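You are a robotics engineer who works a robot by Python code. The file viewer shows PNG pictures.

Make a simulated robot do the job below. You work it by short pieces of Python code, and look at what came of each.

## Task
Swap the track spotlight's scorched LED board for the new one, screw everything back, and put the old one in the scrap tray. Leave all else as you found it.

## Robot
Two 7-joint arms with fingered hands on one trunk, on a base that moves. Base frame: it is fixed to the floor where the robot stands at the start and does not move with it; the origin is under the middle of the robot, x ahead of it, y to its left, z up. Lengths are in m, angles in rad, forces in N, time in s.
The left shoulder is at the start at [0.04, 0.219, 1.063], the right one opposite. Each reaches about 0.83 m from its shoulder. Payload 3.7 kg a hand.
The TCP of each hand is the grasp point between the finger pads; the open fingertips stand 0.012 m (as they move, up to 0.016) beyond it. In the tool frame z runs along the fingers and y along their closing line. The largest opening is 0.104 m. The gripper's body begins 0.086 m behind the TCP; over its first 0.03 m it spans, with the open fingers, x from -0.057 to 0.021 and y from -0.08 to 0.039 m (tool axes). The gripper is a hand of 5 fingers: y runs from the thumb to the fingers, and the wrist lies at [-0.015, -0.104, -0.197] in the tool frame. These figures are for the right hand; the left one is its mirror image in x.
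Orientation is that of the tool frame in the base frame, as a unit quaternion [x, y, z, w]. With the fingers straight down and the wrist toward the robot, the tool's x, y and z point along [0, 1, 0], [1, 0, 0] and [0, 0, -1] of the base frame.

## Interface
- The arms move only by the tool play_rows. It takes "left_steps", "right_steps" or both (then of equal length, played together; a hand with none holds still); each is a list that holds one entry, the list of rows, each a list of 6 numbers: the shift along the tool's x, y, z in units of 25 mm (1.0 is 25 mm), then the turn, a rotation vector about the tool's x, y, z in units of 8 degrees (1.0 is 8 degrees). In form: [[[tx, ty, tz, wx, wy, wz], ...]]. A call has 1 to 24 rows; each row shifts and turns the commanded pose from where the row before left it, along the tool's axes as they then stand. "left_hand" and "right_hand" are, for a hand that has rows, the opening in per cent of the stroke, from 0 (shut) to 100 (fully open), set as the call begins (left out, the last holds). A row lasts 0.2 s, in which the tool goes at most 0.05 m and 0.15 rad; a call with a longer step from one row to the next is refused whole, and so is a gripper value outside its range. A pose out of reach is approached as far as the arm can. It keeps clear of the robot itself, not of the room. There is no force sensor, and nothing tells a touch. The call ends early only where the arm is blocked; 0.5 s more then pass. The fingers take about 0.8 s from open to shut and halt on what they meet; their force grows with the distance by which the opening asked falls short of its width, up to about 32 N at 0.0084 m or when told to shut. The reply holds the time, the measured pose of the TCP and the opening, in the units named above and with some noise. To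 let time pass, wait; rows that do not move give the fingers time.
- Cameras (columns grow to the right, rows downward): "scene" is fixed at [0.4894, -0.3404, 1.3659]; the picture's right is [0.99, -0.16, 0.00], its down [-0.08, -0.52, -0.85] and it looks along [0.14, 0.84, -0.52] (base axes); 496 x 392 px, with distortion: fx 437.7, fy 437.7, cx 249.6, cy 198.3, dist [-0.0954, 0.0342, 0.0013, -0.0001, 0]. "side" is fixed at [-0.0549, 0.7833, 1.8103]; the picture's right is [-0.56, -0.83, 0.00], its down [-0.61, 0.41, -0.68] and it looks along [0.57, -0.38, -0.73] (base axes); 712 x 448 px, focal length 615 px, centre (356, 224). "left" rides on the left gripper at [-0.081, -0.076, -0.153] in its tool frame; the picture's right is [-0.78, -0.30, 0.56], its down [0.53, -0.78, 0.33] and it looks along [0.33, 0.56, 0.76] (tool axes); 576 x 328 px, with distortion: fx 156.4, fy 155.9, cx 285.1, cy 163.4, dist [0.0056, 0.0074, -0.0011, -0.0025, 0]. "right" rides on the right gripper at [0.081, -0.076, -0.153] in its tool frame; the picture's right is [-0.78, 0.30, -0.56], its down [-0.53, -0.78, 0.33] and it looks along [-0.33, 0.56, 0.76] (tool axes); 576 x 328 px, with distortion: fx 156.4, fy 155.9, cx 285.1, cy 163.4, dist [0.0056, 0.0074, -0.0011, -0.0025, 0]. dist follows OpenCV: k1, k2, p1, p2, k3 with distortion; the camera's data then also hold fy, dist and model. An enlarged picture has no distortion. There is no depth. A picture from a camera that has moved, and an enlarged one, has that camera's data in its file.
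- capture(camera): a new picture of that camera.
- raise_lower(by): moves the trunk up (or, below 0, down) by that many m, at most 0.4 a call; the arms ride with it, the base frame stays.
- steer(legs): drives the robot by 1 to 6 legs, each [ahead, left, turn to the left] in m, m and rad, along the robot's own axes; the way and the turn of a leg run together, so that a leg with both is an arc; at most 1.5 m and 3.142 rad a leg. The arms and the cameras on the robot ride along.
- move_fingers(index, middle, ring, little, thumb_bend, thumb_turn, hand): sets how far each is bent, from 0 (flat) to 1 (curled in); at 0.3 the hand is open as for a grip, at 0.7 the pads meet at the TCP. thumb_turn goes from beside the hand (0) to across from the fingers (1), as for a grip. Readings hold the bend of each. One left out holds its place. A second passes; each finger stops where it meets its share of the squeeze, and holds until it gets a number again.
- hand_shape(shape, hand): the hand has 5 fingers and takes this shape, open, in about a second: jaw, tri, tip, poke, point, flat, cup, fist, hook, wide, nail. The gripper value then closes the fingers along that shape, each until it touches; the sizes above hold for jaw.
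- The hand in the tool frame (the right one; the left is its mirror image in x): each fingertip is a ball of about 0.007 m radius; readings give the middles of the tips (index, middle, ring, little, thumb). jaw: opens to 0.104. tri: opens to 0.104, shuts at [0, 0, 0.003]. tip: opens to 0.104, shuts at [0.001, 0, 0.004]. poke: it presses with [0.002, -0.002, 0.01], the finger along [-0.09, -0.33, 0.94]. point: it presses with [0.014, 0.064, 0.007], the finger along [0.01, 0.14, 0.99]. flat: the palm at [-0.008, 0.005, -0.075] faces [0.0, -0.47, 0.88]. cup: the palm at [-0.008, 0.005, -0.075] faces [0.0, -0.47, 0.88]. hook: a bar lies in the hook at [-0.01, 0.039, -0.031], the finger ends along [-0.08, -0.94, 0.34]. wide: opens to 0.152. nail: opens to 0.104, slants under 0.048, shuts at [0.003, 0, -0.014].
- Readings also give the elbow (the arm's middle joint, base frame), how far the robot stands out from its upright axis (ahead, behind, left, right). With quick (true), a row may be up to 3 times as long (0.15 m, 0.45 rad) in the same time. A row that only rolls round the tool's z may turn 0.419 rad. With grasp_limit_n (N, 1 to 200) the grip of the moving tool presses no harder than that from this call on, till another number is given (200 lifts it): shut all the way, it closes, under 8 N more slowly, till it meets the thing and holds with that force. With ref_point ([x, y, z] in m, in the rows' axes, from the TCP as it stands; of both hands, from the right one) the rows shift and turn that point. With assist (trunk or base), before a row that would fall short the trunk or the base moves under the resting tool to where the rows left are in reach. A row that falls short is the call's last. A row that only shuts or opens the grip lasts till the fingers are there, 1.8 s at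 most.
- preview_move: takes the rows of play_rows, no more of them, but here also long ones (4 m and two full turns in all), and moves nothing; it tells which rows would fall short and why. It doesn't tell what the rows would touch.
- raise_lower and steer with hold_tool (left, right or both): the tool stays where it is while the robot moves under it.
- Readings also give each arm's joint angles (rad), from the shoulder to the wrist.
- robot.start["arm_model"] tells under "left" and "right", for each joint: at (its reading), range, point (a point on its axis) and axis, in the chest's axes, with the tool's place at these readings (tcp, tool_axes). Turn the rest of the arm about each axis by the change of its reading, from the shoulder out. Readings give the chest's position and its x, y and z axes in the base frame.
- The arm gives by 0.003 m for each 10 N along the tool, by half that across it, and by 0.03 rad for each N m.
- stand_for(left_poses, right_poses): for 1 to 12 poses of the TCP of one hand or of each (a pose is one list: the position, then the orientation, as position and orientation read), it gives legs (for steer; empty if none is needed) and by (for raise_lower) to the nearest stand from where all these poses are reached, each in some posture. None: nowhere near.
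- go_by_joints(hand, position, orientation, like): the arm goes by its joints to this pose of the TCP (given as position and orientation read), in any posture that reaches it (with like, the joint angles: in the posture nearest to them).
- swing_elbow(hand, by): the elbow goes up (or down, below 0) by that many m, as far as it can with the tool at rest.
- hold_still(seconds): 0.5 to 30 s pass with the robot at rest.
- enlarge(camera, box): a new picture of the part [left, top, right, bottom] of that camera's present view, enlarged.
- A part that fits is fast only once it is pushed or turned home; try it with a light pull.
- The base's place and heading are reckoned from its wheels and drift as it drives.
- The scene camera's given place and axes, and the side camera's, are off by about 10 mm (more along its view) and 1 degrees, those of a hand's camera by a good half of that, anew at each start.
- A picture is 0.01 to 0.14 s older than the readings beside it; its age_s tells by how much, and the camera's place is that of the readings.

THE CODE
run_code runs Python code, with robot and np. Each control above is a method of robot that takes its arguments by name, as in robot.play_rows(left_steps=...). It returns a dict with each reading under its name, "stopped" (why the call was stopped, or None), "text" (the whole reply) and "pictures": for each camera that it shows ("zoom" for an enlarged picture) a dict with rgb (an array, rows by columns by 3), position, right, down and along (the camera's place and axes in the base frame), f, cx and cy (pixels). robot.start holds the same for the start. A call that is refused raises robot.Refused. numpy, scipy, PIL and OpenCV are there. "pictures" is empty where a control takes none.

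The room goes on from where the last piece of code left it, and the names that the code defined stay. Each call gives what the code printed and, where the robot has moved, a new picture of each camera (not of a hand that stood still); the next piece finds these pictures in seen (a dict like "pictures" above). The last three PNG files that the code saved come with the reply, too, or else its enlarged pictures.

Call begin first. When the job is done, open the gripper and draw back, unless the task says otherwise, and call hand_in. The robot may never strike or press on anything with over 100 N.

Request:
begin()

```text
The code runs in /workdir/runs/start0.
time: 0.0
left_position: [0.305, 0.3323, 1.0513]
left_orientation: [0.707, 0.707, 0.0, 0.001]
left_finger_gap: 0.1039
left_shape: jaw
left_bend: [0.3, 0.3, 0.3, 0.3, 0.3, 0.97]
left_fingertips: [[-0.0063, 0.0586, 0.0031], [0.0114, 0.0595, 0.0039], [0.0273, 0.0596, 0.0002], [0.0432, 0.0571, -0.0193], [0.0001, -0.059, 0.0021]]
left_joint angles: [0.653, 1.635, 0.175, 2.335, 1.744, -1.658, 0.777]
left_elbow: [0.0395, 0.5344, 1.0909]
right_position: [0.4244, 0.031, 0.9946]
right_orientation: [0.707, 0.708, -0.001, 0.001]
right_finger_gap: 0.1038
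right_shape: jaw
right_bend: [0.3, 0.3, 0.3, 0.3, 0.3, 0.97]
right_fingertips: [[0.0058, 0.0584, 0.0027], [-0.0116, 0.0591, 0.0039], [-0.0275, 0.0582, 0.0003], [-0.043, 0.0571, -0.0187], [0.0003, -0.0582, 0.0022]]
right_joint angles: [1.923, 0.251, -1.485, 1.904, -1.836, 1.67, -1.513]
right_elbow: [0.3321, -0.2797, 1.1724]
trunk travel left (down, up): [-0.3, 0.171]
robot x, y, heading: [0.0004, -0.0004, -0.001]
stands out: [0.501, 0.399, 0.606, 0.331]
chest position: [0.0003, 0.0018, 1.0621]
chest axes: [[1.0, 0.0, -0.0006], [0.0, 1.0, -0.0018], [0.0006, 0.0018, 1.0]]
at 0 s; pictures: scene, right, left, side
```

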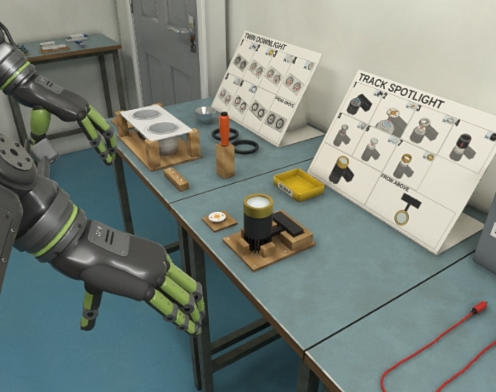

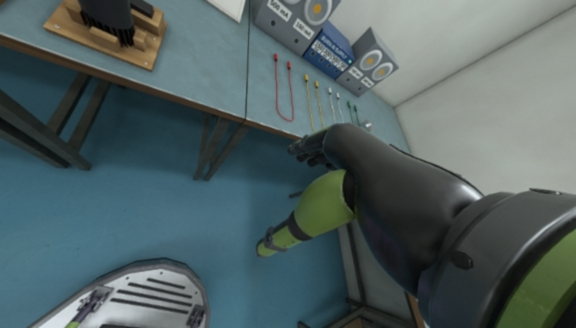

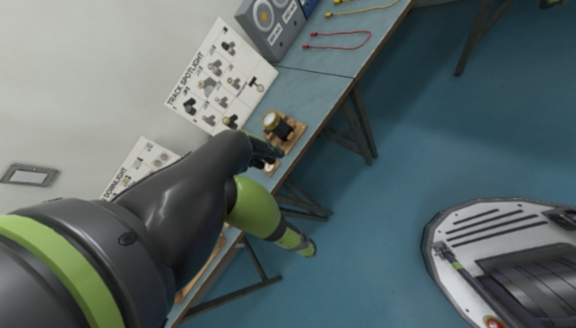

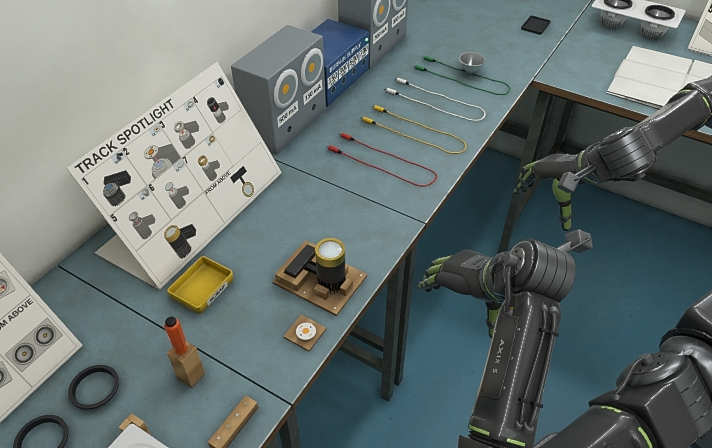

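```python
from PIL import Image
import cv2
print(robot.start.keys())
print(robot.start['arm_model'])
def save(p,name):
    Image.fromarray(np.asarray(p['rgb']).astype(np.uint8)).save(name)
r=robot.enlarge(camera='scene',box=[305,60,496,260]); save(r['pictures']['zoom'],'a.png'); print({k:v for k,v in r['pictures']['zoom'].items() if k!='rgb'}, r['pictures']['zoom']['rgb'].shape)
r=robot.enlarge(camera='side',box=[60,55,290,290]); save(r['pictures']['zoom'],'b.png')
r=robot.enlarge(camera='scene',box=[190,160,330,280]); save(r['pictures']['zoom'],'c.png')
```

```text
dict_keys(['stopped', 'text', 'time', 'left_position', 'left_orientation', 'left_finger_gap', 'left_shape', 'left_bend', 'left_fingertips', 'left_joint angles', 'left_elbow', 'right_position', 'right_orientation', 'right_finger_gap', 'right_shape', 'right_bend', 'right_fingertips', 'right_joint angles', 'right_elbow', 'trunk travel left (down, up)', 'robot x, y, heading', 'stands out', 'chest position', 'chest axes', 'pictures', 'arm_model'])
{'left': {'at': [0.65363, 1.63537, 0.17506, 2.33543, 1.74411, -1.65736, 0.77737], 'range': [[-1.15192, 2.96706], [-0.40143, 2.56563], [-2.56563, 2.56563], [0.03491, 2.51327], [-2.86234, 2.86234], [-2.00713, 2.00713], [-3.00197, 3.00197]], 'point': [[0.0393, 0.1487, 0.0009], [0.0393, 0.2172, 0.001], [0.0356, 0.3122, 0.006], [0.0404, 0.5335, 0.0325], [0.0974, 0.4821, 0.0899], [0.1999, 0.3428, 0.1885], [0.233, 0.3429, 0.1446]], 'axis': [[0.0, -1.0, -0.0018], [0.7935, -0.0011, 0.6086], [0.0392, -0.9978, -0.053], [0.7362, 0.0647, -0.6736], [-0.5147, 0.6999, -0.4953], [-0.5598, -0.7118, -0.4242], [-0.6024, -0.0019, 0.7982]], 'slides': [False, False, False, False, False, False, False], 'tcp': [0.3045, 0.3282, -0.0087], 'tool_axes': [[-0.0001, 1.0, 0.0023], [1.0, 0.0001, 0.0008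], [0.0008, 0.0023, -1.0]]}, 'right': {'at': [1.92353, 0.25098, -1.48597, 1.90468, -1.83661, 1.67115, -1.51303], 'range': [[-1.15192, 2.96706], [-0.40143, 2.56563], [-2.56563, 2.56563], [0.03491, 2.51327], [-2.86234, 2.86234], [-2.00713, 2.00713], [-3.00197, 3.00197]], 'point': [[0.0393, -0.1525, 0.0003], [0.0393, -0.2211, 0.0002], [0.1258, -0.2448, 0.0321], [0.3317, -0.2808, 0.1097], [0.3402, -0.1861, 0.1216], [0.3191, 0.0117, 0.1312], [0.3522, 0.0118, 0.0873]], 'axis': [[0.0, -1.0, -0.0018], [0.346, 0.0017, -0.9382], [0.9088, -0.249, 0.3347], [-0.3645, -0.0837, 0.9274], [-0.1061, 0.9932, 0.048], [-0.7969, -0.0561, -0.6015], [0.6023, 0.0021, -0.7983]], 'slides': [False, False, False, False, False, False, False], 'tcp': [0.4237, 0.0272, -0.066], 'tool_axes': [[0.0, 1.0, 0.0026], [1.0, 0.0, 0.0006], [0.0006, 0.0026, -1.0]]}}
{'position': array([ 0.4894, -0.3404,  1.3659]), 'right': array([ 0.9868, -0.1618,  0.    ]), 'down': array([-0.0847, -0.5165, -0.8521]), 'along': array([ 0.1379,  0.8409, -0.5234]), 'f': 819.3, 'cx': -2.6, 'cy': 269.3, 'age_s': 0.016} (388, 496, 3)
at 0 s; pictures: a.png, b.png, c.png
```

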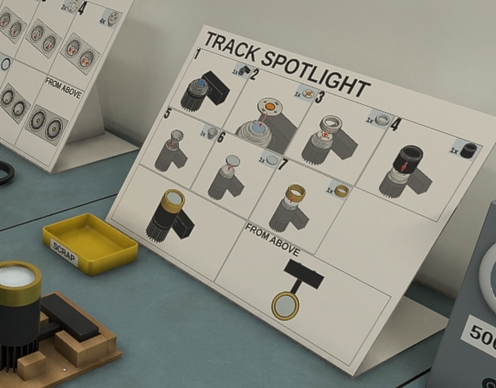

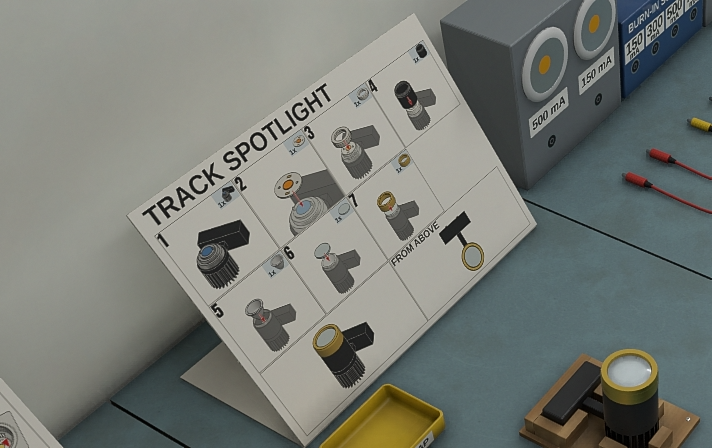

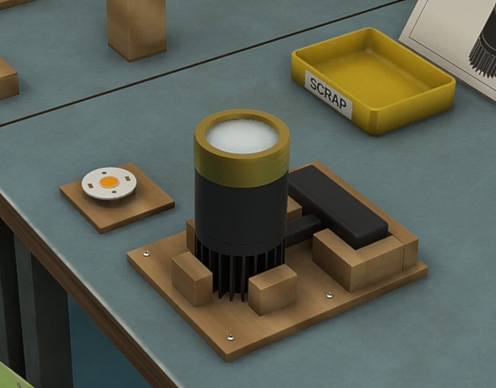

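```python
r=robot.enlarge(camera='scene',box=[335,80,415,145]); save(r['pictures']['zoom'],'a.png')
r=robot.enlarge(camera='scene',box=[400,95,485,180]); save(r['pictures']['zoom'],'b.png')
r=robot.enlarge(camera='scene',box=[325,118,425,190]); save(r['pictures']['zoom'],'c.png')
```

```text
at 0 s; pictures: a.png, b.png, c.png
```

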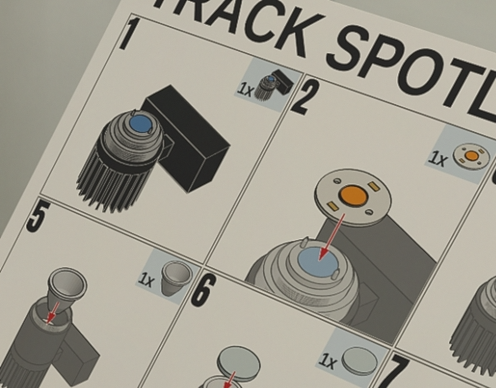

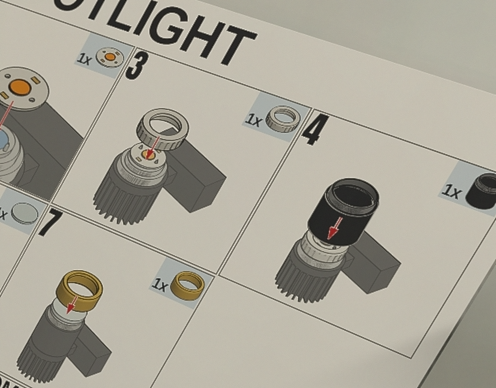

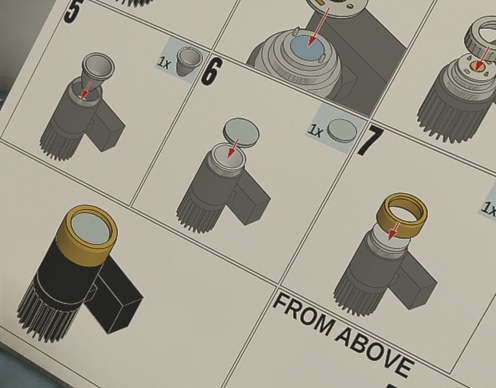

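```python
r=robot.enlarge(camera='side',box=[80,135,190,215]); save(r['pictures']['zoom'],'a.png')
r=robot.enlarge(camera='side',box=[150,80,260,160]); save(r['pictures']['zoom'],'b.png')
r=robot.enlarge(camera='side',box=[110,150,240,250]); save(r['pictures']['zoom'],'c.png')
```

```text
at 0 s; pictures: a.png, b.png, c.png
```

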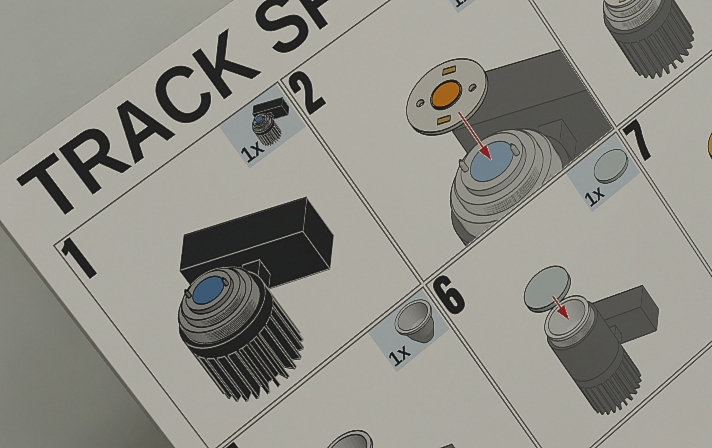

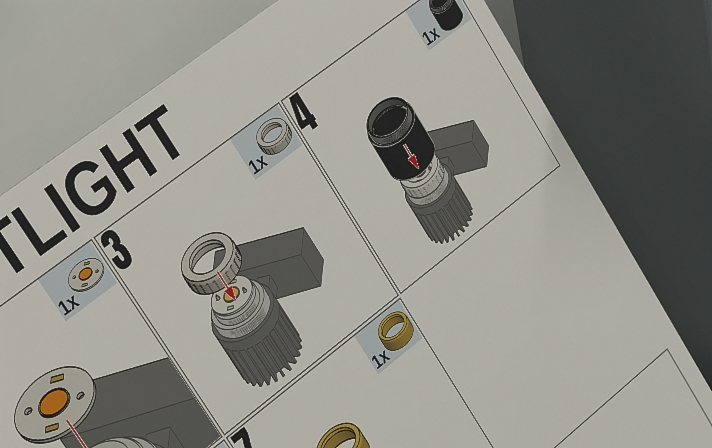

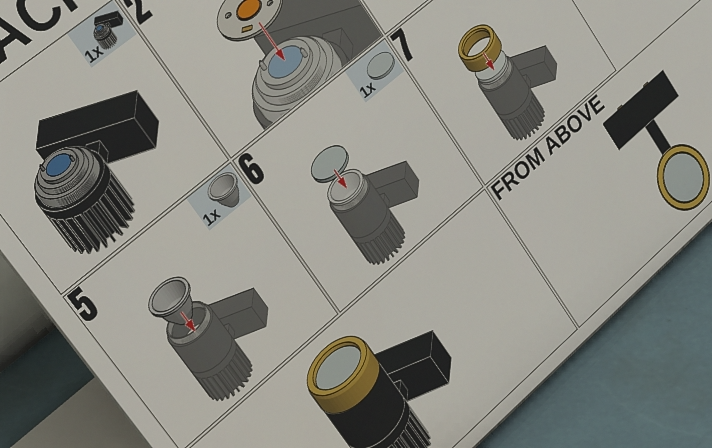

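```python
Z={}
def zoom(cam,box,name=None):
    r=robot.enlarge(camera=cam,box=[int(b) for b in box]); p=r['pictures']['zoom']
    if name: save(p,name)
    return p
Z['s1']=zoom('scene',[215,180,320,275],'a.png')
Z['d1']=zoom('side',[265,225,380,310],'b.png')
Z['d2']=zoom('side',[270,305,350,355],'c.png')
for k in Z: print(k,{kk:v for kk,v in Z[k].items() if kk!='rgb'},Z[k]['rgb'].shape)
for k,p in robot.start['pictures'].items(): print(k,{kk:v for kk,v in p.items() if kk!='rgb'},p['rgb'].shape)
```

```text
s1 {'position': array([ 0.4894, -0.3404,  1.3659]), 'right': array([ 0.9868, -0.1618,  0.    ]), 'down': array([-0.0847, -0.5165, -0.8521]), 'along': array([ 0.1379,  0.8409, -0.5234]), 'f': 1779.2, 'cx': 174.7, 'cy': 74.5, 'age_s': 0.016} (388, 496, 3)
d1 {'position': array([-0.0549,  0.7833,  1.8103]), 'right': array([-0.557 , -0.8305,  0.    ]), 'down': array([-0.6054,  0.4061, -0.6845]), 'along': array([ 0.5685, -0.3813, -0.729 ]), 'f': 3243.7, 'cx': 532.6, 'cy': -5.3, 'age_s': 0.026} (448, 712, 3)
d2 {'position': array([-0.0549,  0.7833,  1.8103]), 'right': array([-0.557 , -0.8305,  0.    ]), 'down': array([-0.6054,  0.4061, -0.6845]), 'along': array([ 0.5685, -0.3813, -0.729 ]), 'f': 5477.4, 'cx': 765.4, 'cy': -719.4, 'age_s': 0.026} (448, 712, 3)
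scene {'position': array([ 0.4894, -0.3404,  1.3659]), 'right': array([ 0.9868, -0.1618,  0.    ]), 'down': array([-0.0847, -0.5165, -0.8521]), 'along': array([ 0.1379,  0.8409, -0.5234]), 'f': 437.7, 'cx': 249.6, 'cy': 198.3, 'fy': 437.7, 'dist': array([-0.0954,  0.0342,  0.0013, -0.0001,  0.    ]), 'model': 'radial', 'age_s': 0.016} (392, 496, 3)
right {'position': array([0.3474, 0.1117, 1.1499]), 'right': array([ 0.2968, -0.776 ,  0.5566]), 'down': array([-0.7773, -0.5348, -0.3312]), 'along': array([ 0.5548, -0.3344, -0.7619]), 'f': 156.4, 'cx': 285.1, 'cy': 163.4, 'fy': 155.9, 'dist': array([ 0.0056,  0.0074, -0.0011, -0.0025,  0.    ]), 'model': 'radial', 'age_s': 0.045} (328, 576, 3)
left {'position': array([0.2281, 0.2503, 1.2037]), 'right': array([-0.2973, -0.7769, -0.5551]), 'down': array([-0.7769,  0.5348, -0.3324]), 'along': array([ 0.555 ,  0.3324, -0.7625]), 'f': 156.4, 'cx': 285.1, 'cy': 163.4, 'fy': 155.9, 'dist': array([ 0.0056,  0.0074, -0.0011, -0.0025,  0.    ]), 'model': 'radial', 'age_s': 0.013} (328, 576, 3)
side {'position': array([-0.0549,  0.7833,  1.8103]), 'right': array([-0.557 , -0.8305,  0.    ]), 'down': array([-0.6054,  0.4061, -0.6845]), 'along': array([ 0.5685, -0.3813, -0.729 ]), 'f': 615.4, 'cx': 356.0, 'cy': 224.0, 'age_s': 0.026} (448, 712, 3)
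at 0 s; pictures: a.png, b.png, c.png
```

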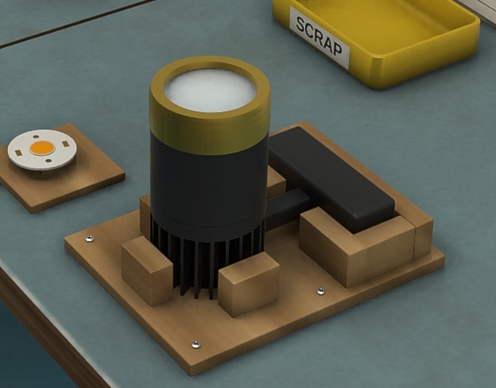

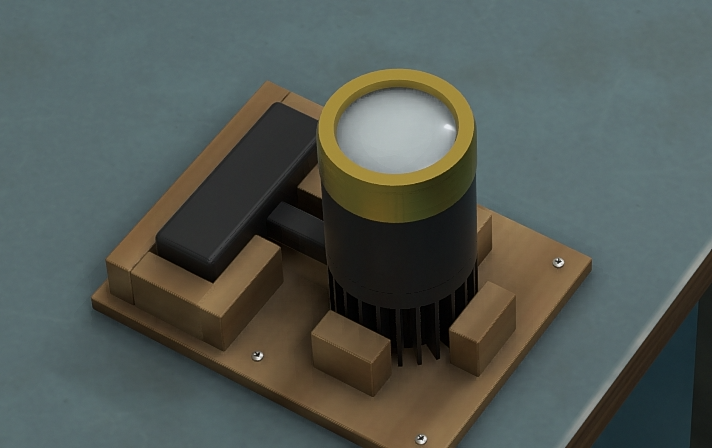

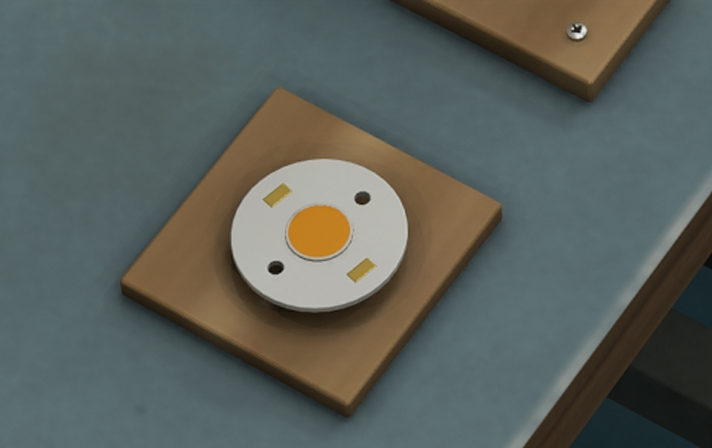

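```python
from scipy.spatial.transform import Rotation as R
np.set_printoptions(precision=4,suppress=True,linewidth=160)
def ray(p,u,v):
    fx=p['f']; fy=p.get('fy',fx)
    if 'dist' in p and p['dist'] is not None:
        K=np.array([[fx,0,p['cx']],[0,fy,p['cy']],[0,0,1.]])
        x,y=cv2.undistortPoints(np.array([[[u,v]]],float),K,np.array(p['dist'],float)).ravel()
    else: x=(u-p['cx'])/fx; y=(v-p['cy'])/fy
    d=np.array(p['along'])+x*np.array(p['right'])+y*np.array(p['down'])
    return np.array(p['position'],float), d/np.linalg.norm(d)
def proj(p,X):
    X=np.atleast_2d(X)-np.array(p['position'])
    c=np.stack([X@p['right'],X@p['down'],X@p['along']],1)
    fx=p['f']; fy=p.get('fy',fx)
    K=np.array([[fx,0,p['cx']],[0,fy,p['cy']],[0,0,1.]])
    d=np.array(p['dist'],float) if 'dist' in p else np.zeros(5)
    return cv2.projectPoints(c,np.zeros(3),np.zeros(3),K,d)[0].reshape(-1,2)
def tri(*obs):
    A=np.zeros((3,3));b=np.zeros(3);rs=[]
    for p,u,v in obs:
        o,d=ray(p,u,v); M=np.eye(3)-np.outer(d,d); A+=M;b+=M@o; rs.append((o,d))
    X=np.linalg.solve(A,b)
    return X,[float(np.linalg.norm(np.cross(X-o,d))) for o,d in rs]
def onz(p,u,v,z):
    o,d=ray(p,u,v); return o+d*(z-o[2])/d[2]
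s1,d1,d2=Z['s1'],Z['d1'],Z['d2']
print('top',tri((s1,210,86),(d1,397,127)))
print('screw A',tri((s1,89,238),(d1,421,438)))
print('screw B',tri((s1,196,344),(d1,558,262)))
print('led',tri((s1,42,148),(d2,319,231)))
print('corner',tri((s1,191,366),(d1,592,260)))
print('corner',tri((s1,446,253),(d1,270,82)))
print('corner',tri((s1,64,238),(d2,591,85)))
```

```text
top (array([0.6256, 0.3879, 0.9036]), [0.0009716675563395258, 0.0009716675563392773])
screw A (array([0.5673, 0.4171, 0.7969]), [0.0001559674542977546, 0.00015596745429769933])
screw B (array([0.6094, 0.3253, 0.7951]), [0.00030408456942871066, 0.00030408456942879983])
led (array([0.5498, 0.4949, 0.8044]), [0.0008019302709156305, 0.0008019302709156549])
corner (array([0.6046, 0.3123, 0.7926]), [0.00011550805994778551, 0.00011550805994762761])
corner (array([0.7517, 0.3731, 0.7986]), [0.0014752055651397623, 0.0014752055651398894])
corner (array([0.5543, 0.4219, 0.7948]), [0.0003449535032128957, 0.0003449535032124632])
at 0 s; pictures: none, as the robot has not moved
```

```python
import time
AM=robot.start['arm_model']
def fk(hand,q,full=False):
    m=AM[hand]; Rm=np.eye(3); t=np.zeros(3); pts=[];axs=[]
    for i in range(7):
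        a=np.array(m['axis'][i]);a=a/np.linalg.norm(a);p=np.array(m['point'][i])
        pts.append(Rm@p+t);axs.append(Rm@a)
        Ri=R.from_rotvec(a*(q[i]-m['at'][i])).as_matrix()
        t=Rm@(p-Ri@p)+t; Rm=Rm@Ri
    P=Rm@np.array(m['tcp'])+t; O=Rm@np.array(m['tool_axes']).T
    return (P,O,np.array(pts),np.array(axs)) if full else (P,O)
def ik(hand,P,O,q0,it=80,margin=0.05):
    rg=np.array(AM[hand]['range']);lo=rg[:,0]+margin;hi=rg[:,1]-margin
    q=np.clip(np.array(q0,float),lo,hi)
    for k in range(it):
        p,o,pts,axs=fk(hand,q,True)
        e=np.r_[P-p,0.3*R.from_matrix(O@o.T).as_rotvec()]
        if np.linalg.norm(e)<2e-4: return q,True
        J=np.vstack([np.cross(axs,p-pts).T,0.3*axs.T])
        W=np.ones(7)
        for _ in range(2):
            Jw=J*W
            dq=W*(Jw.T@np.linalg.solve(Jw@Jw.T+1e-4*np.eye(6),e))
            blk=((q<=lo+1e-6)&(dq<0))|((q>=hi-1e-6)&(dq>0))
            if not blk.any():break
            W[blk]=0
        s=np.abs(dq).max()
        if s>0.3:dq*=0.3/s
        q=np.clip(q+dq,lo,hi)
    return q,False
O0=np.array([[0,1,0],[1,0,0],[0,0,-1.]]).T
def Oy(yaw): return R.from_euler('z',yaw,degrees=True).as_matrix()@O0
print(fk('left',robot.start['left_joint angles']))
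def yawrange(hand,P,q0,y0=0):
    q,ok=ik(hand,P,Oy(y0),q0,200)
    if not ok: return None
    out=[]
    for s in(-1,1):
        qq=q.copy();y=y0
        while abs(y-y0)<200:
            qn,ok=ik(hand,P,Oy(y+s*10),qq,30)
            if not ok or np.abs(qn-qq).max()>0.6:break
            qq=qn;y+=s*10
        out.append(y)
    return out
t=time.time()
for dz in(-0.15,-0.25,-0.35):
  for x in(0.35,0.45,0.55,0.65):
    print(dz,x,[ (y,yawrange('right',np.array([x,y,dz]),AM['right']['at'])) for y in(-0.3,-0.15,0,0.15)])
print(time.time()-t)
```

```text
(array([ 0.3045,  0.3283, -0.0089]), array([[-0.0002,  1.    , -0.0002],
       [ 1.    ,  0.0002,  0.0023],
       [ 0.0023, -0.0002, -1.    ]]))
-0.15 0.35 [(-0.3, None), (-0.15, None), (0, [-200, 70]), (0.15, [-30, 80])]
-0.15 0.45 [(-0.3, [-200, 20]), (-0.15, [-200, 40]), (0, [-200, 60]), (0.15, [-30, 70])]
-0.15 0.55 [(-0.3, [-140, 20]), (-0.15, [-130, 30]), (0, [-90, 50]), (0.15, [-20, 50])]
-0.15 0.65 [(-0.3, [-90, 10]), (-0.15, [-80, 20]), (0, [-50, 30]), (0.15, None)]
-0.25 0.35 [(-0.3, None), (-0.15, None), (0, [-200, 80]), (0.15, [-20, 80])]
-0.25 0.45 [(-0.3, [-200, 30]), (-0.15, [-200, 50]), (0, [-200, 60]), (0.15, [-30, 70])]
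-0.25 0.55 [(-0.3, [-160, 20]), (-0.15, [-140, 40]), (0, [-90, 50]), (0.15, [-20, 50])]
-0.25 0.65 [(-0.3, [-90, 10]), (-0.15, [-80, 20]), (0, [-50, 30]), (0.15, None)]
-0.35 0.35 [(-0.3, [0, 30]), (-0.15, [-200, 0]), (0, [-200, 80]), (0.15, [-30, 110])]
-0.35 0.45 [(-0.3, [-200, 30]), (-0.15, [-200, 50]), (0, [-200, 60]), (0.15, [-30, 70])]
-0.35 0.55 [(-0.3, [-140, 20]), (-0.15, [-130, 40]), (0, [-80, 50]), (0.15, [-10, 50])]
-0.35 0.65 [(-0.3, [-80, 10]), (-0.15, [-70, 20]), (0, [-40, 30]), (0.15, None)]
3.927391529083252
at 0 s; pictures: none, as the robot has not moved
```

```python
S0=robot.start['pictures']['scene'];D0=robot.start['pictures']['side']
save(S0,'start_scene.jpg');save(D0,'start_side.jpg')
print('tray',tri((S0,299,184),(D0,201,283)))
print('driver top',tri((S0,224,114),(D0,171,321)))
print('card TL',tri((S0,359,70),(D0,67,169)))
print('card BL',tri((S0,308,170),(D0,160,288)))
print('card BR',tri((S0,437,254),(D0,282,173)))
for uv in[(425,222),(293,405)]: print('edge',onz(D0,*uv,0.787))
r=robot.steer(legs=[[0,0,0.43],[0.24,0.09,0]])
print(r['text'])
```

```text
tray (array([0.7745, 0.6142, 0.801 ]), [0.0022153037641798956, 0.002215303764180213])
driver top (array([0.5944, 0.7153, 0.966 ]), [0.002522782087662198, 0.002522782087662315])
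card TL (array([0.959 , 0.7516, 1.0522]), [0.0061411276849721195, 0.006141127684972298])
card BL (array([0.8177, 0.6891, 0.7967]), [0.005729140482024356, 0.005729140482024159])
card BR (array([0.9958, 0.3018, 0.785 ]), [0.0034408975171525227, 0.0034408975171524915])
edge [0.6604 0.1135 0.787 ]
edge [0.4373 0.5888 0.787 ]
time: 3.5
left_position: [0.3143, 0.6144, 1.051]
left_orientation: [0.537, 0.844, -0.002, 0.001]
left_finger_gap: 0.1036
left_shape: jaw
left_bend: [0.3, 0.3, 0.3, 0.3, 0.3, 0.97]
left_fingertips: [[-0.0063, 0.0586, 0.0031], [0.0114, 0.0595, 0.0039], [0.0273, 0.0596, 0.0002], [0.0432, 0.0571, -0.0193], [0.0001, -0.059, 0.0021]]
left_joint angles: [0.654, 1.634, 0.173, 2.334, 1.744, -1.658, 0.777]
left_elbow: [-0.0123, 0.688, 1.0899]
right_position: [0.5489, 0.3925, 0.9944]
right_orientation: [0.537, 0.844, -0.002, 0.001]
right_finger_gap: 0.1034
right_shape: jaw
right_bend: [0.3, 0.3, 0.3, 0.3, 0.3, 0.97]
right_fingertips: [[0.0058, 0.0584, 0.0027], [-0.0116, 0.0591, 0.0039], [-0.0275, 0.0582, 0.0003], [-0.043, 0.0571, -0.0187], [0.0003, -0.0582, 0.0022]]
right_joint angles: [1.923, 0.25, -1.487, 1.902, -1.836, 1.672, -1.513]
right_elbow: [0.5962, 0.0691, 1.1726]
trunk travel left (down, up): [-0.3, 0.171]
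robot x, y, heading: [0.1717, 0.1847, 0.436]
stands out: [0.502, 0.398, 0.607, 0.329]
chest position: [0.1775, 0.1853, 1.0626]
chest axes: [[0.9062, 0.4228, -0.0014], [-0.4228, 0.9062, -0.0022], [0.0004, 0.0026, 1.0]]
at 4 s; pictures: scene, right, left, side
```

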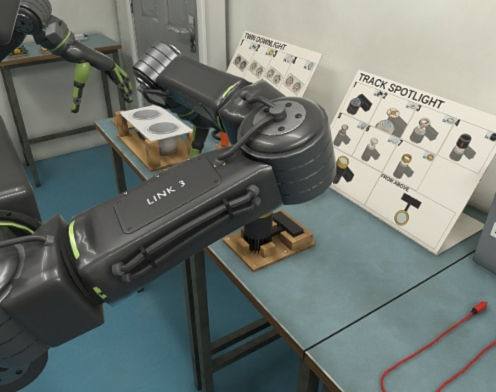

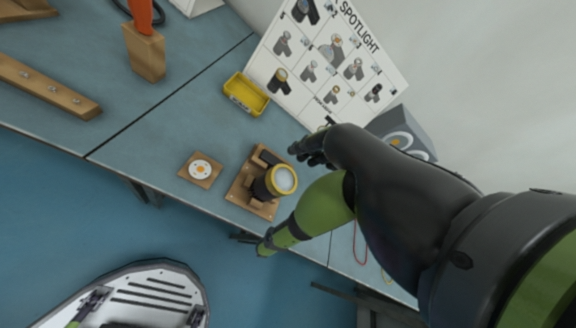

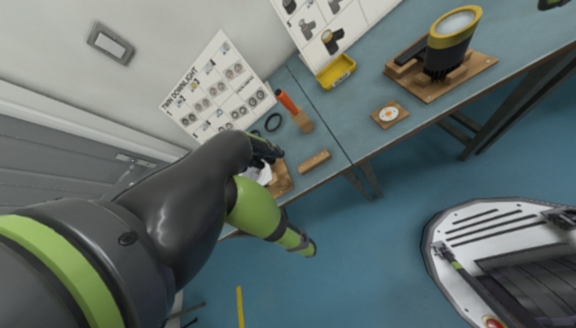

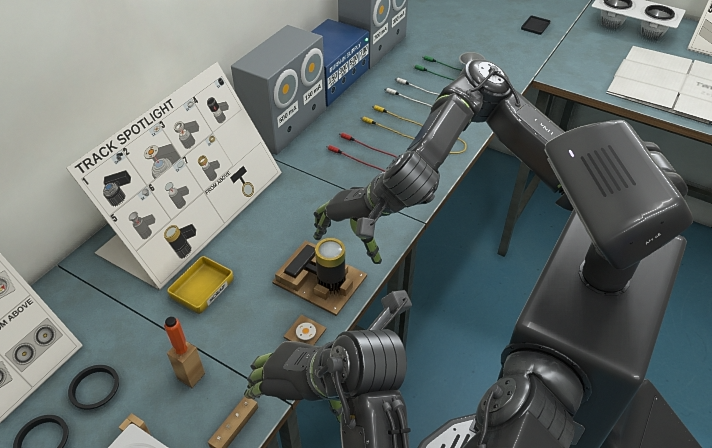

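```python
r=robot.capture(camera='right'); print(r.keys()); print(r['text'])
rs=[robot.hold_still(seconds=0.5) for i in range(6)]
for x in rs: print(x['right_position'],x['right_orientation'],x['right_joint angles'],x['robot x, y, heading'],x['chest position'])
for i in range(4):
    p=robot.capture(camera='right')['pictures']['right']; print(p['position'],p['along'],p['right'])
```

```text
dict_keys(['stopped', 'text', 'taken', 'pictures'])
taken
[0.5483, 0.3929, 0.9953] [0.537, 0.844, -0.001, 0.0] [1.923, 0.25, -1.487, 1.904, -1.836, 1.672, -1.513] [0.1717, 0.1847, 0.436] [0.1765, 0.185, 1.0627]
[0.5482, 0.3928, 0.9954] [0.537, 0.844, -0.001, 0.0] [1.923, 0.25, -1.487, 1.904, -1.836, 1.672, -1.513] [0.1717, 0.1847, 0.436] [0.1764, 0.1849, 1.0627]
[0.5482, 0.3928, 0.9954] [0.537, 0.844, -0.001, 0.0] [1.923, 0.25, -1.487, 1.904, -1.836, 1.672, -1.513] [0.1717, 0.1847, 0.436] [0.1764, 0.1849, 1.0627]
[0.5482, 0.3928, 0.9954] [0.537, 0.844, -0.001, 0.0] [1.923, 0.25, -1.487, 1.904, -1.836, 1.672, -1.513] [0.1717, 0.1847, 0.436] [0.1764, 0.1849, 1.0627]
[0.5482, 0.3928, 0.9954] [0.537, 0.844, -0.001, 0.0] [1.923, 0.25, -1.487, 1.904, -1.836, 1.672, -1.513] [0.1717, 0.1847, 0.436] [0.1764, 0.1849, 1.0627]
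[0.5482, 0.3928, 0.9954] [0.537, 0.844, -0.001, 0.0] [1.923, 0.25, -1.487, 1.904, -1.836, 1.672, -1.513] [0.1717, 0.1847, 0.436] [0.1764, 0.1849, 1.0627]
[0.444  0.4329 1.1487] [ 0.6447 -0.0703 -0.7613] [ 0.5959 -0.5774  0.5581]
[0.444  0.4329 1.1487] [ 0.6447 -0.0703 -0.7613] [ 0.5959 -0.5774  0.5581]
[0.444  0.4329 1.1487] [ 0.6447 -0.0703 -0.7613] [ 0.5959 -0.5774  0.5581]
[0.444  0.4329 1.1487] [ 0.6447 -0.0703 -0.7613] [ 0.5959 -0.5774  0.5581]
at 7 s; pictures: scene, side
```

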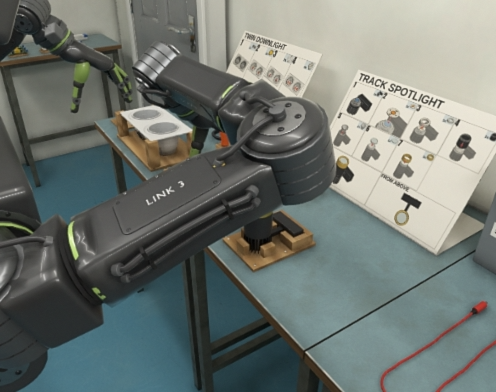

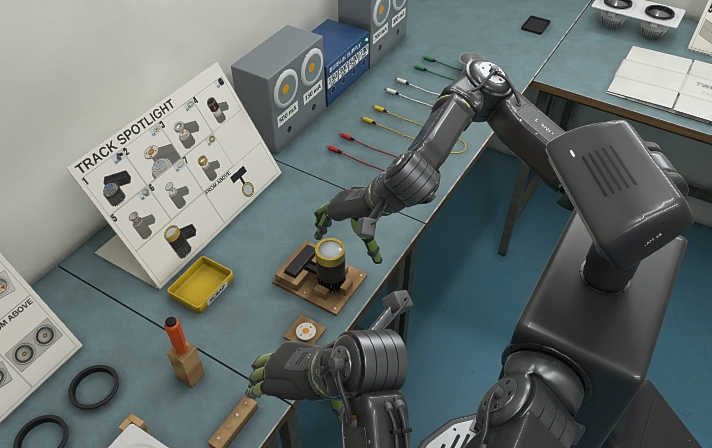

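```python
HD=0.436; RW=R.from_euler('z',HD).as_matrix(); TW=np.array([0.1717,0.1847,0])
def toW(X): return (np.asarray(X)-TW)@RW
def toB(X): return np.asarray(X)@RW.T+TW
def camW(p):
    q=dict(p); q['position']=toW(p['position'])
    for k in('right','down','along'): q[k]=np.array(p[k])@RW
    return q
ST=dict(rs[-1])
def upd(r):
    for k,v in r.items():
        if k not in('pictures',): ST[k]=v
    return r
def meas(h):
    return toW(ST[h+'_position']), RW.T@R.from_quat(ST[h+'_orientation']).as_matrix()
CMD={h:meas(h) for h in('left','right')}
def yawof(O): return np.degrees(np.arctan2(O[1,1],O[0,1]))
def rows_to(P0,O0_,P,O,step=0.03,astep=0.12,nmin=1):
    d=P-P0; w=R.from_matrix(O@O0_.T).as_rotvec()
    n=int(max(nmin,np.ceil(np.linalg.norm(d)/step-1e-9),np.ceil(np.linalg.norm(w)/astep-1e-9)))
    rows=[];Pc,Oc=P0,O0_
    for i in range(1,n+1):
        Pn=P0+d*i/n; On=R.from_rotvec(w*i/n).as_matrix()@O0_
        rows.append(list(Oc.T@(Pn-Pc)/0.025)+list(R.from_matrix(Oc.T@On).as_rotvec()/np.radians(8)))
        Pc,Oc=Pn,On
    return [[float(v) for v in r] for r in rows]
def apply_rows(P,O,rows):
    for r in rows:
        P=P+O@np.array(r[:3])*0.025; O=O@R.from_rotvec(np.array(r[3:])*np.radians(8)).as_matrix()
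    return P,O
def err(h):
    P,O=meas(h);Pc,Oc=CMD[h]
    return (P-Pc)*1000,np.degrees(R.from_matrix(O@Oc.T).as_rotvec())
def show(h):
    P,O=meas(h);e=err(h)
    print(f"{h} t={ST['time']} P={P} yaw={yawof(O):.1f} e_mm={e[0].round(1)} e_deg={e[1].round(2)} gap={ST[h+'_finger_gap']} chestz={ST['chest position'][2]}", ('STOP '+str(ST['stopped'])) if ST.get('stopped') else '')
def play(h,rows,hand=None,lim=None,**kw):
    for i in range(0,len(rows),24):
        a={h+'_steps':[rows[i:i+24]]}
        if hand is not None and i==0: a[h+'_hand']=float(hand)
        if lim is not None and i==0: a['grasp_limit_n']=lim
        r=upd(robot.play_rows(**a,**kw))
        CMD[h]=apply_rows(*CMD[h],rows[i:i+24])
        if r['stopped']:
            print('STOPPED',r['stopped']); return r
    return r
def move(h,P=None,O=None,step=0.03,astep=0.12,hand=None,lim=None,v=True,nmin=1):
    P0,Oc=CMD[h]
    P=P0 if P is None else np.array(P,float); O=Oc if O is None else (Oy(O) if np.isscalar(O) else O)
    r=play(h,rows_to(P0,Oc,P,O,step,astep,nmin),hand,lim)
    if v: show(h)
    return r
def prev(h,*poses):
    P0,Oc=CMD[h];rows=[]
    for P,O in poses:
        O=Oy(O) if np.isscalar(O) else O
        rows+=rows_to(P0,Oc,np.array(P,float),O,0.2,0.35);P0,Oc=np.array(P,float),O
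    r=robot.preview_move(**{h+'_steps':[rows]}); print(len(rows),r['text']); return r
for h in CMD: show(h)
print(toW([0.6256,0.3879,0.9036]),toW([0.5498,0.4949,0.8044]),toW([0.7745,0.6142,0.801]),toW([0.5944,0.7153,0.966]),toW([0.8177,0.6891,0.7967]),toW([0.9958,0.3018,0.785]),toW([0.6604,0.1135,0.787]))
L=np.array([0.497,-0.008,0.87])
prev('right',(L,0),(L,-90),(L,-180))
prev('right',(L,0),(L,90),(L,180))
```

```text
left t=6.6 P=[0.3082 0.3301 1.0511] yaw=0.1 e_mm=[0. 0. 0.] e_deg=[0. 0. 0.] gap=0.1036 chestz=1.0627 
right t=6.6 P=[0.4292 0.0296 0.9954] yaw=0.1 e_mm=[0. 0. 0.] e_deg=[0. 0. 0.] gap=0.1034 chestz=1.0627 
[ 0.4973 -0.0075  0.9036] [0.4737 0.1215 0.8044] [0.7278 0.1347 0.801 ] [0.6072 0.3024 0.966 ] [0.7986 0.1844 0.7967] [ 0.7965 -0.2419  0.785 ] [ 0.4129 -0.2709  0.787 ]
11 every row is in reach
right fingertips at the last pose, as now bent (base frame): [[0.575, 0.355, 0.867], [0.567, 0.37, 0.866], [0.56, 0.386, 0.87], [0.556, 0.4, 0.889], [0.679, 0.41, 0.868]]
11 right hand would fall short: row 5, 6, 7, 8, 9, 10, 11 (row 5: joint 7 at its end (1 is at the shoulder); short by 0.0 m and 0.192 rad; another posture of the arm reaches the last pose; with assist the robot looks for a place from which the rows are in reach)
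right fingertips at the last pose, as now bent (base frame): [[0.575, 0.355, 0.867], [0.567, 0.37, 0.866], [0.56, 0.386, 0.87], [0.556, 0.4, 0.889], [0.679, 0.41, 0.868]]
at 7 s; pictures: scene, side
```

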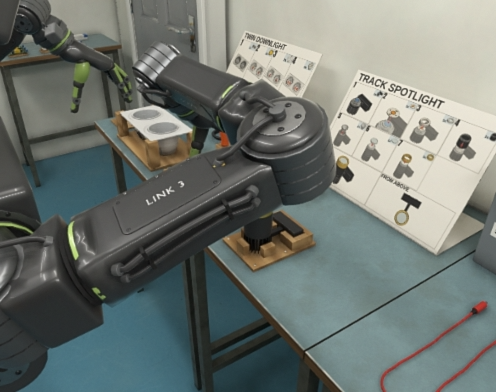

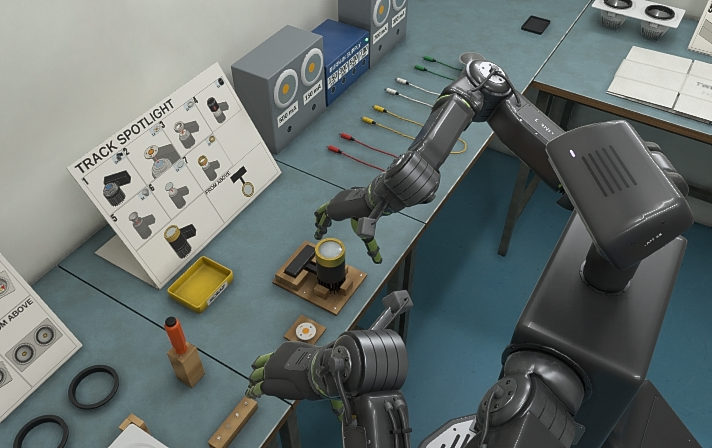

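```python
SZ={'scene':(496,392),'side':(712,448),'left':(576,328),'right':(576,328)}
def cap(cam):
    p=camW(robot.capture(camera=cam)['pictures'][cam]); p['cam']=cam; return p
CORR={}
def fix(p):
    # apply calibration (rotation in camera axes, shift in camera axes)
    c=CORR.get(p['cam'])
    if c is None: return p
    A=np.stack([p['right'],p['down'],p['along']],1)
    u,s,vt=np.linalg.svd(A);A=u@vt
    q=dict(p); q['position']=p['position']+A@c[3:6]; B=A@R.from_rotvec(c[:3]).as_matrix()
    q['right'],q['down'],q['along']=B.T
    return q
def look(cam,X,k=6,name=None,base=None):
    b=base or cap(cam); u,v=proj(fix(b),X)[0]; W,H=SZ[cam]; w,h=W/k,H/k
    l=int(round(np.clip(u-w/2,0,W-w)));t=int(round(np.clip(v-h/2,0,H-h)))
    p=camW(robot.enlarge(camera=cam,box=[l,t,min(W,int(l+w)),min(H,int(t+h))])['pictures']['zoom']); p['cam']=cam
    if name: save(p,name)
    return p
def montage(ps,name,cols=2,scale=1):
    ims=[np.asarray(p['rgb'] if isinstance(p,dict) else p).astype(np.uint8) for p in ps]
    if scale!=1: ims=[cv2.resize(i,None,fx=scale,fy=scale,interpolation=cv2.INTER_CUBIC) for i in ims]
    H=max(i.shape[0] for i in ims);W=max(i.shape[1] for i in ims)
    rows=(len(ims)+cols-1)//cols; M=np.zeros((rows*H,cols*W,3),np.uint8)
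    for k,i in enumerate(ims): M[k//cols*H:k//cols*H+i.shape[0],k%cols*W:k%cols*W+i.shape[1]]=i
    Image.fromarray(M).save(name)
LM={'top':toW([0.6256,0.3879,0.9036]),'led':toW([0.5498,0.4949,0.8044]),'sA':toW([0.5673,0.4171,0.7969]),'sB':toW([0.6094,0.3253,0.7951])}
ps=[look('right',LM[k]) for k in LM]
montage(ps,'a.png')
for p,k in zip(ps,LM): print(k,proj(p,LM[k]),p['f'])
```

```text
top [[285.7682 162.5732]] 939.0
led [[282.4843 165.7623]] 943.3
sA [[285.6651 167.5526]] 943.3
sB [[287.7511 164.8086]] 939.8
at 7 s; pictures: a.png
```

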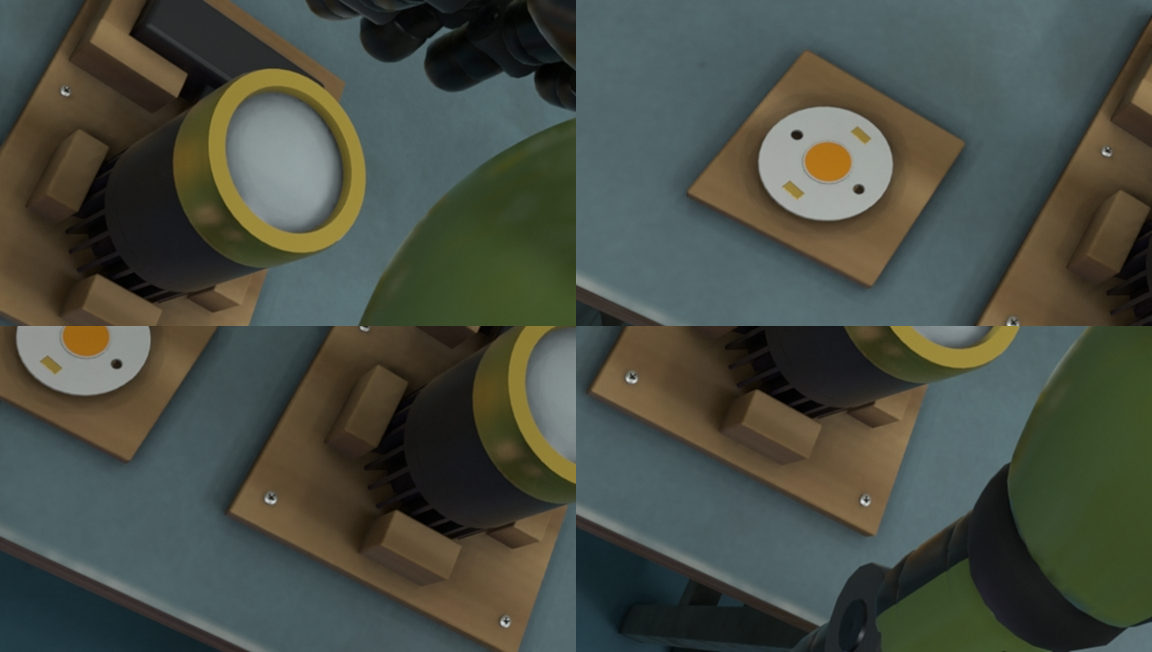

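```python
LM['sC']=onz(ps[0],65,90,0.796); 
s1w=camW(s1); s1w['cam']='scene'
LM['sD']=onz(s1w,321,291,0.796)
print(LM)
DATA=[]
def collect(cam,keys=('top','led','sA','sB','sC','sD')):
    b=cap(cam); W,H=SZ[cam]; d={'cam':cam,'base':b,'z':{}}
    if cam in CMD: d['meas']=meas(cam); d['cmd']=CMD[cam]; d['q']=ST[cam+'_joint angles']
    for k in keys:
        u,v=proj(fix(b),LM[k])[0]
        if 0<u<W and 0<v<H and (LM[k]-b['position'])@b['along']>0: d['z'][k]=look(cam,LM[k],base=b)
    DATA.append(d); return d
collect('right'); collect('left'); collect('side'); collect('scene')
for P,y in[([0.497,-0.008,0.97],40),([0.497,-0.008,0.97],0),([0.497,-0.008,0.97],-45),([0.497,-0.008,0.97],-90),([0.497,-0.008,0.97],-135)]:
    move('right',P,y); upd(robot.hold_still(seconds=0.5)); show('right'); print(ST['right_joint angles'],toW(ST['right_elbow']))
    collect('right')
montage([d['base'] for d in DATA if d['cam']=='right'],'a.png')
```

```text
{'top': array([ 0.4973, -0.0075,  0.9036]), 'led': array([0.4737, 0.1215, 0.8044]), 'sA': array([0.4567, 0.0436, 0.7969]), 'sB': array([ 0.4561, -0.0574,  0.7951]), 'sC': array([0.533 , 0.0479, 0.796 ]), 'sD': array([ 0.5317, -0.0603,  0.796 ])}
right t=8.4 P=[ 0.4968 -0.0086  0.969 ] yaw=39.8 e_mm=[-0.2 -0.6 -1. ] e_deg=[ 0.02 -0.16 -0.16] gap=0.1034 chestz=1.0627 
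right t=8.9 P=[ 0.4965 -0.0095  0.9703] yaw=39.8 e_mm=[-0.5 -1.5  0.3] e_deg=[ 0.02 -0.16 -0.16] gap=0.1034 chestz=1.0627 
[1.735, 0.515, -1.438, 1.777, -1.756, 1.211, -2.515] [ 0.3255 -0.3598  1.1111]
right t=11.0 P=[ 0.4947 -0.0104  0.9693] yaw=-0.1 e_mm=[-2.3 -2.4 -0.7] e_deg=[ 0.   -0.   -0.07] gap=0.1034 chestz=1.0627 
right t=11.5 P=[ 0.4948 -0.0104  0.9695] yaw=-0.1 e_mm=[-2.2 -2.4 -0.5] e_deg=[ 0.   -0.   -0.07] gap=0.1034 chestz=1.0627 
[1.829, 0.361, -1.529, 1.803, -1.948, 1.559, -1.703] [ 0.3398 -0.3128  1.1443]
right t=13.4 P=[ 0.4951 -0.0111  0.9709] yaw=-45.1 e_mm=[-1.9 -3.1  0.9] e_deg=[-0.07 -0.25 -0.09] gap=0.1034 chestz=1.0625 
right t=13.9 P=[ 0.4949 -0.0097  0.9703] yaw=-45.1 e_mm=[-2.1 -1.7  0.3] e_deg=[-0.21 -0.15 -0.09] gap=0.1034 chestz=1.0625 
[2.018, 0.087, -1.775, 1.527, -1.663, 1.799, -1.021] [ 0.3342 -0.2318  1.198 ]
right t=15.7 P=[ 0.4957 -0.0093  0.9717] yaw=-90.2 e_mm=[-1.3 -1.3  1.7] e_deg=[ 0.02  0.11 -0.16] gap=0.1034 chestz=1.0608 
right t=16.2 P=[ 0.4958 -0.0092  0.9713] yaw=-90.0 e_mm=[-1.2 -1.2  1.3] e_deg=[ 0.   -0.   -0.02] gap=0.1034 chestz=1.0608 
[2.03, -0.148, -1.946, 1.047, -1.278, 2.012, -0.555] [ 0.3246 -0.1551  1.1907]
right t=17.6 P=[ 0.4949 -0.0098  0.971 ] yaw=-117.5 e_mm=[-2.1 -1.8  1. ] e_deg=[-0.13 -0.19 17.5 ] gap=0.1034 chestz=1.0645 
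right t=18.1 P=[ 0.4951 -0.01    0.9708] yaw=-117.4 e_mm=[-1.9 -2.   0.8] e_deg=[-0.23 -0.12 17.61] gap=0.1034 chestz=1.0645 
[2.098, -0.354, -2.452, 0.723, -0.677, 2.009, -0.403] [ 0.3035 -0.1005  1.1985]
at 18 s; pictures: scene, right, side, a.png
```

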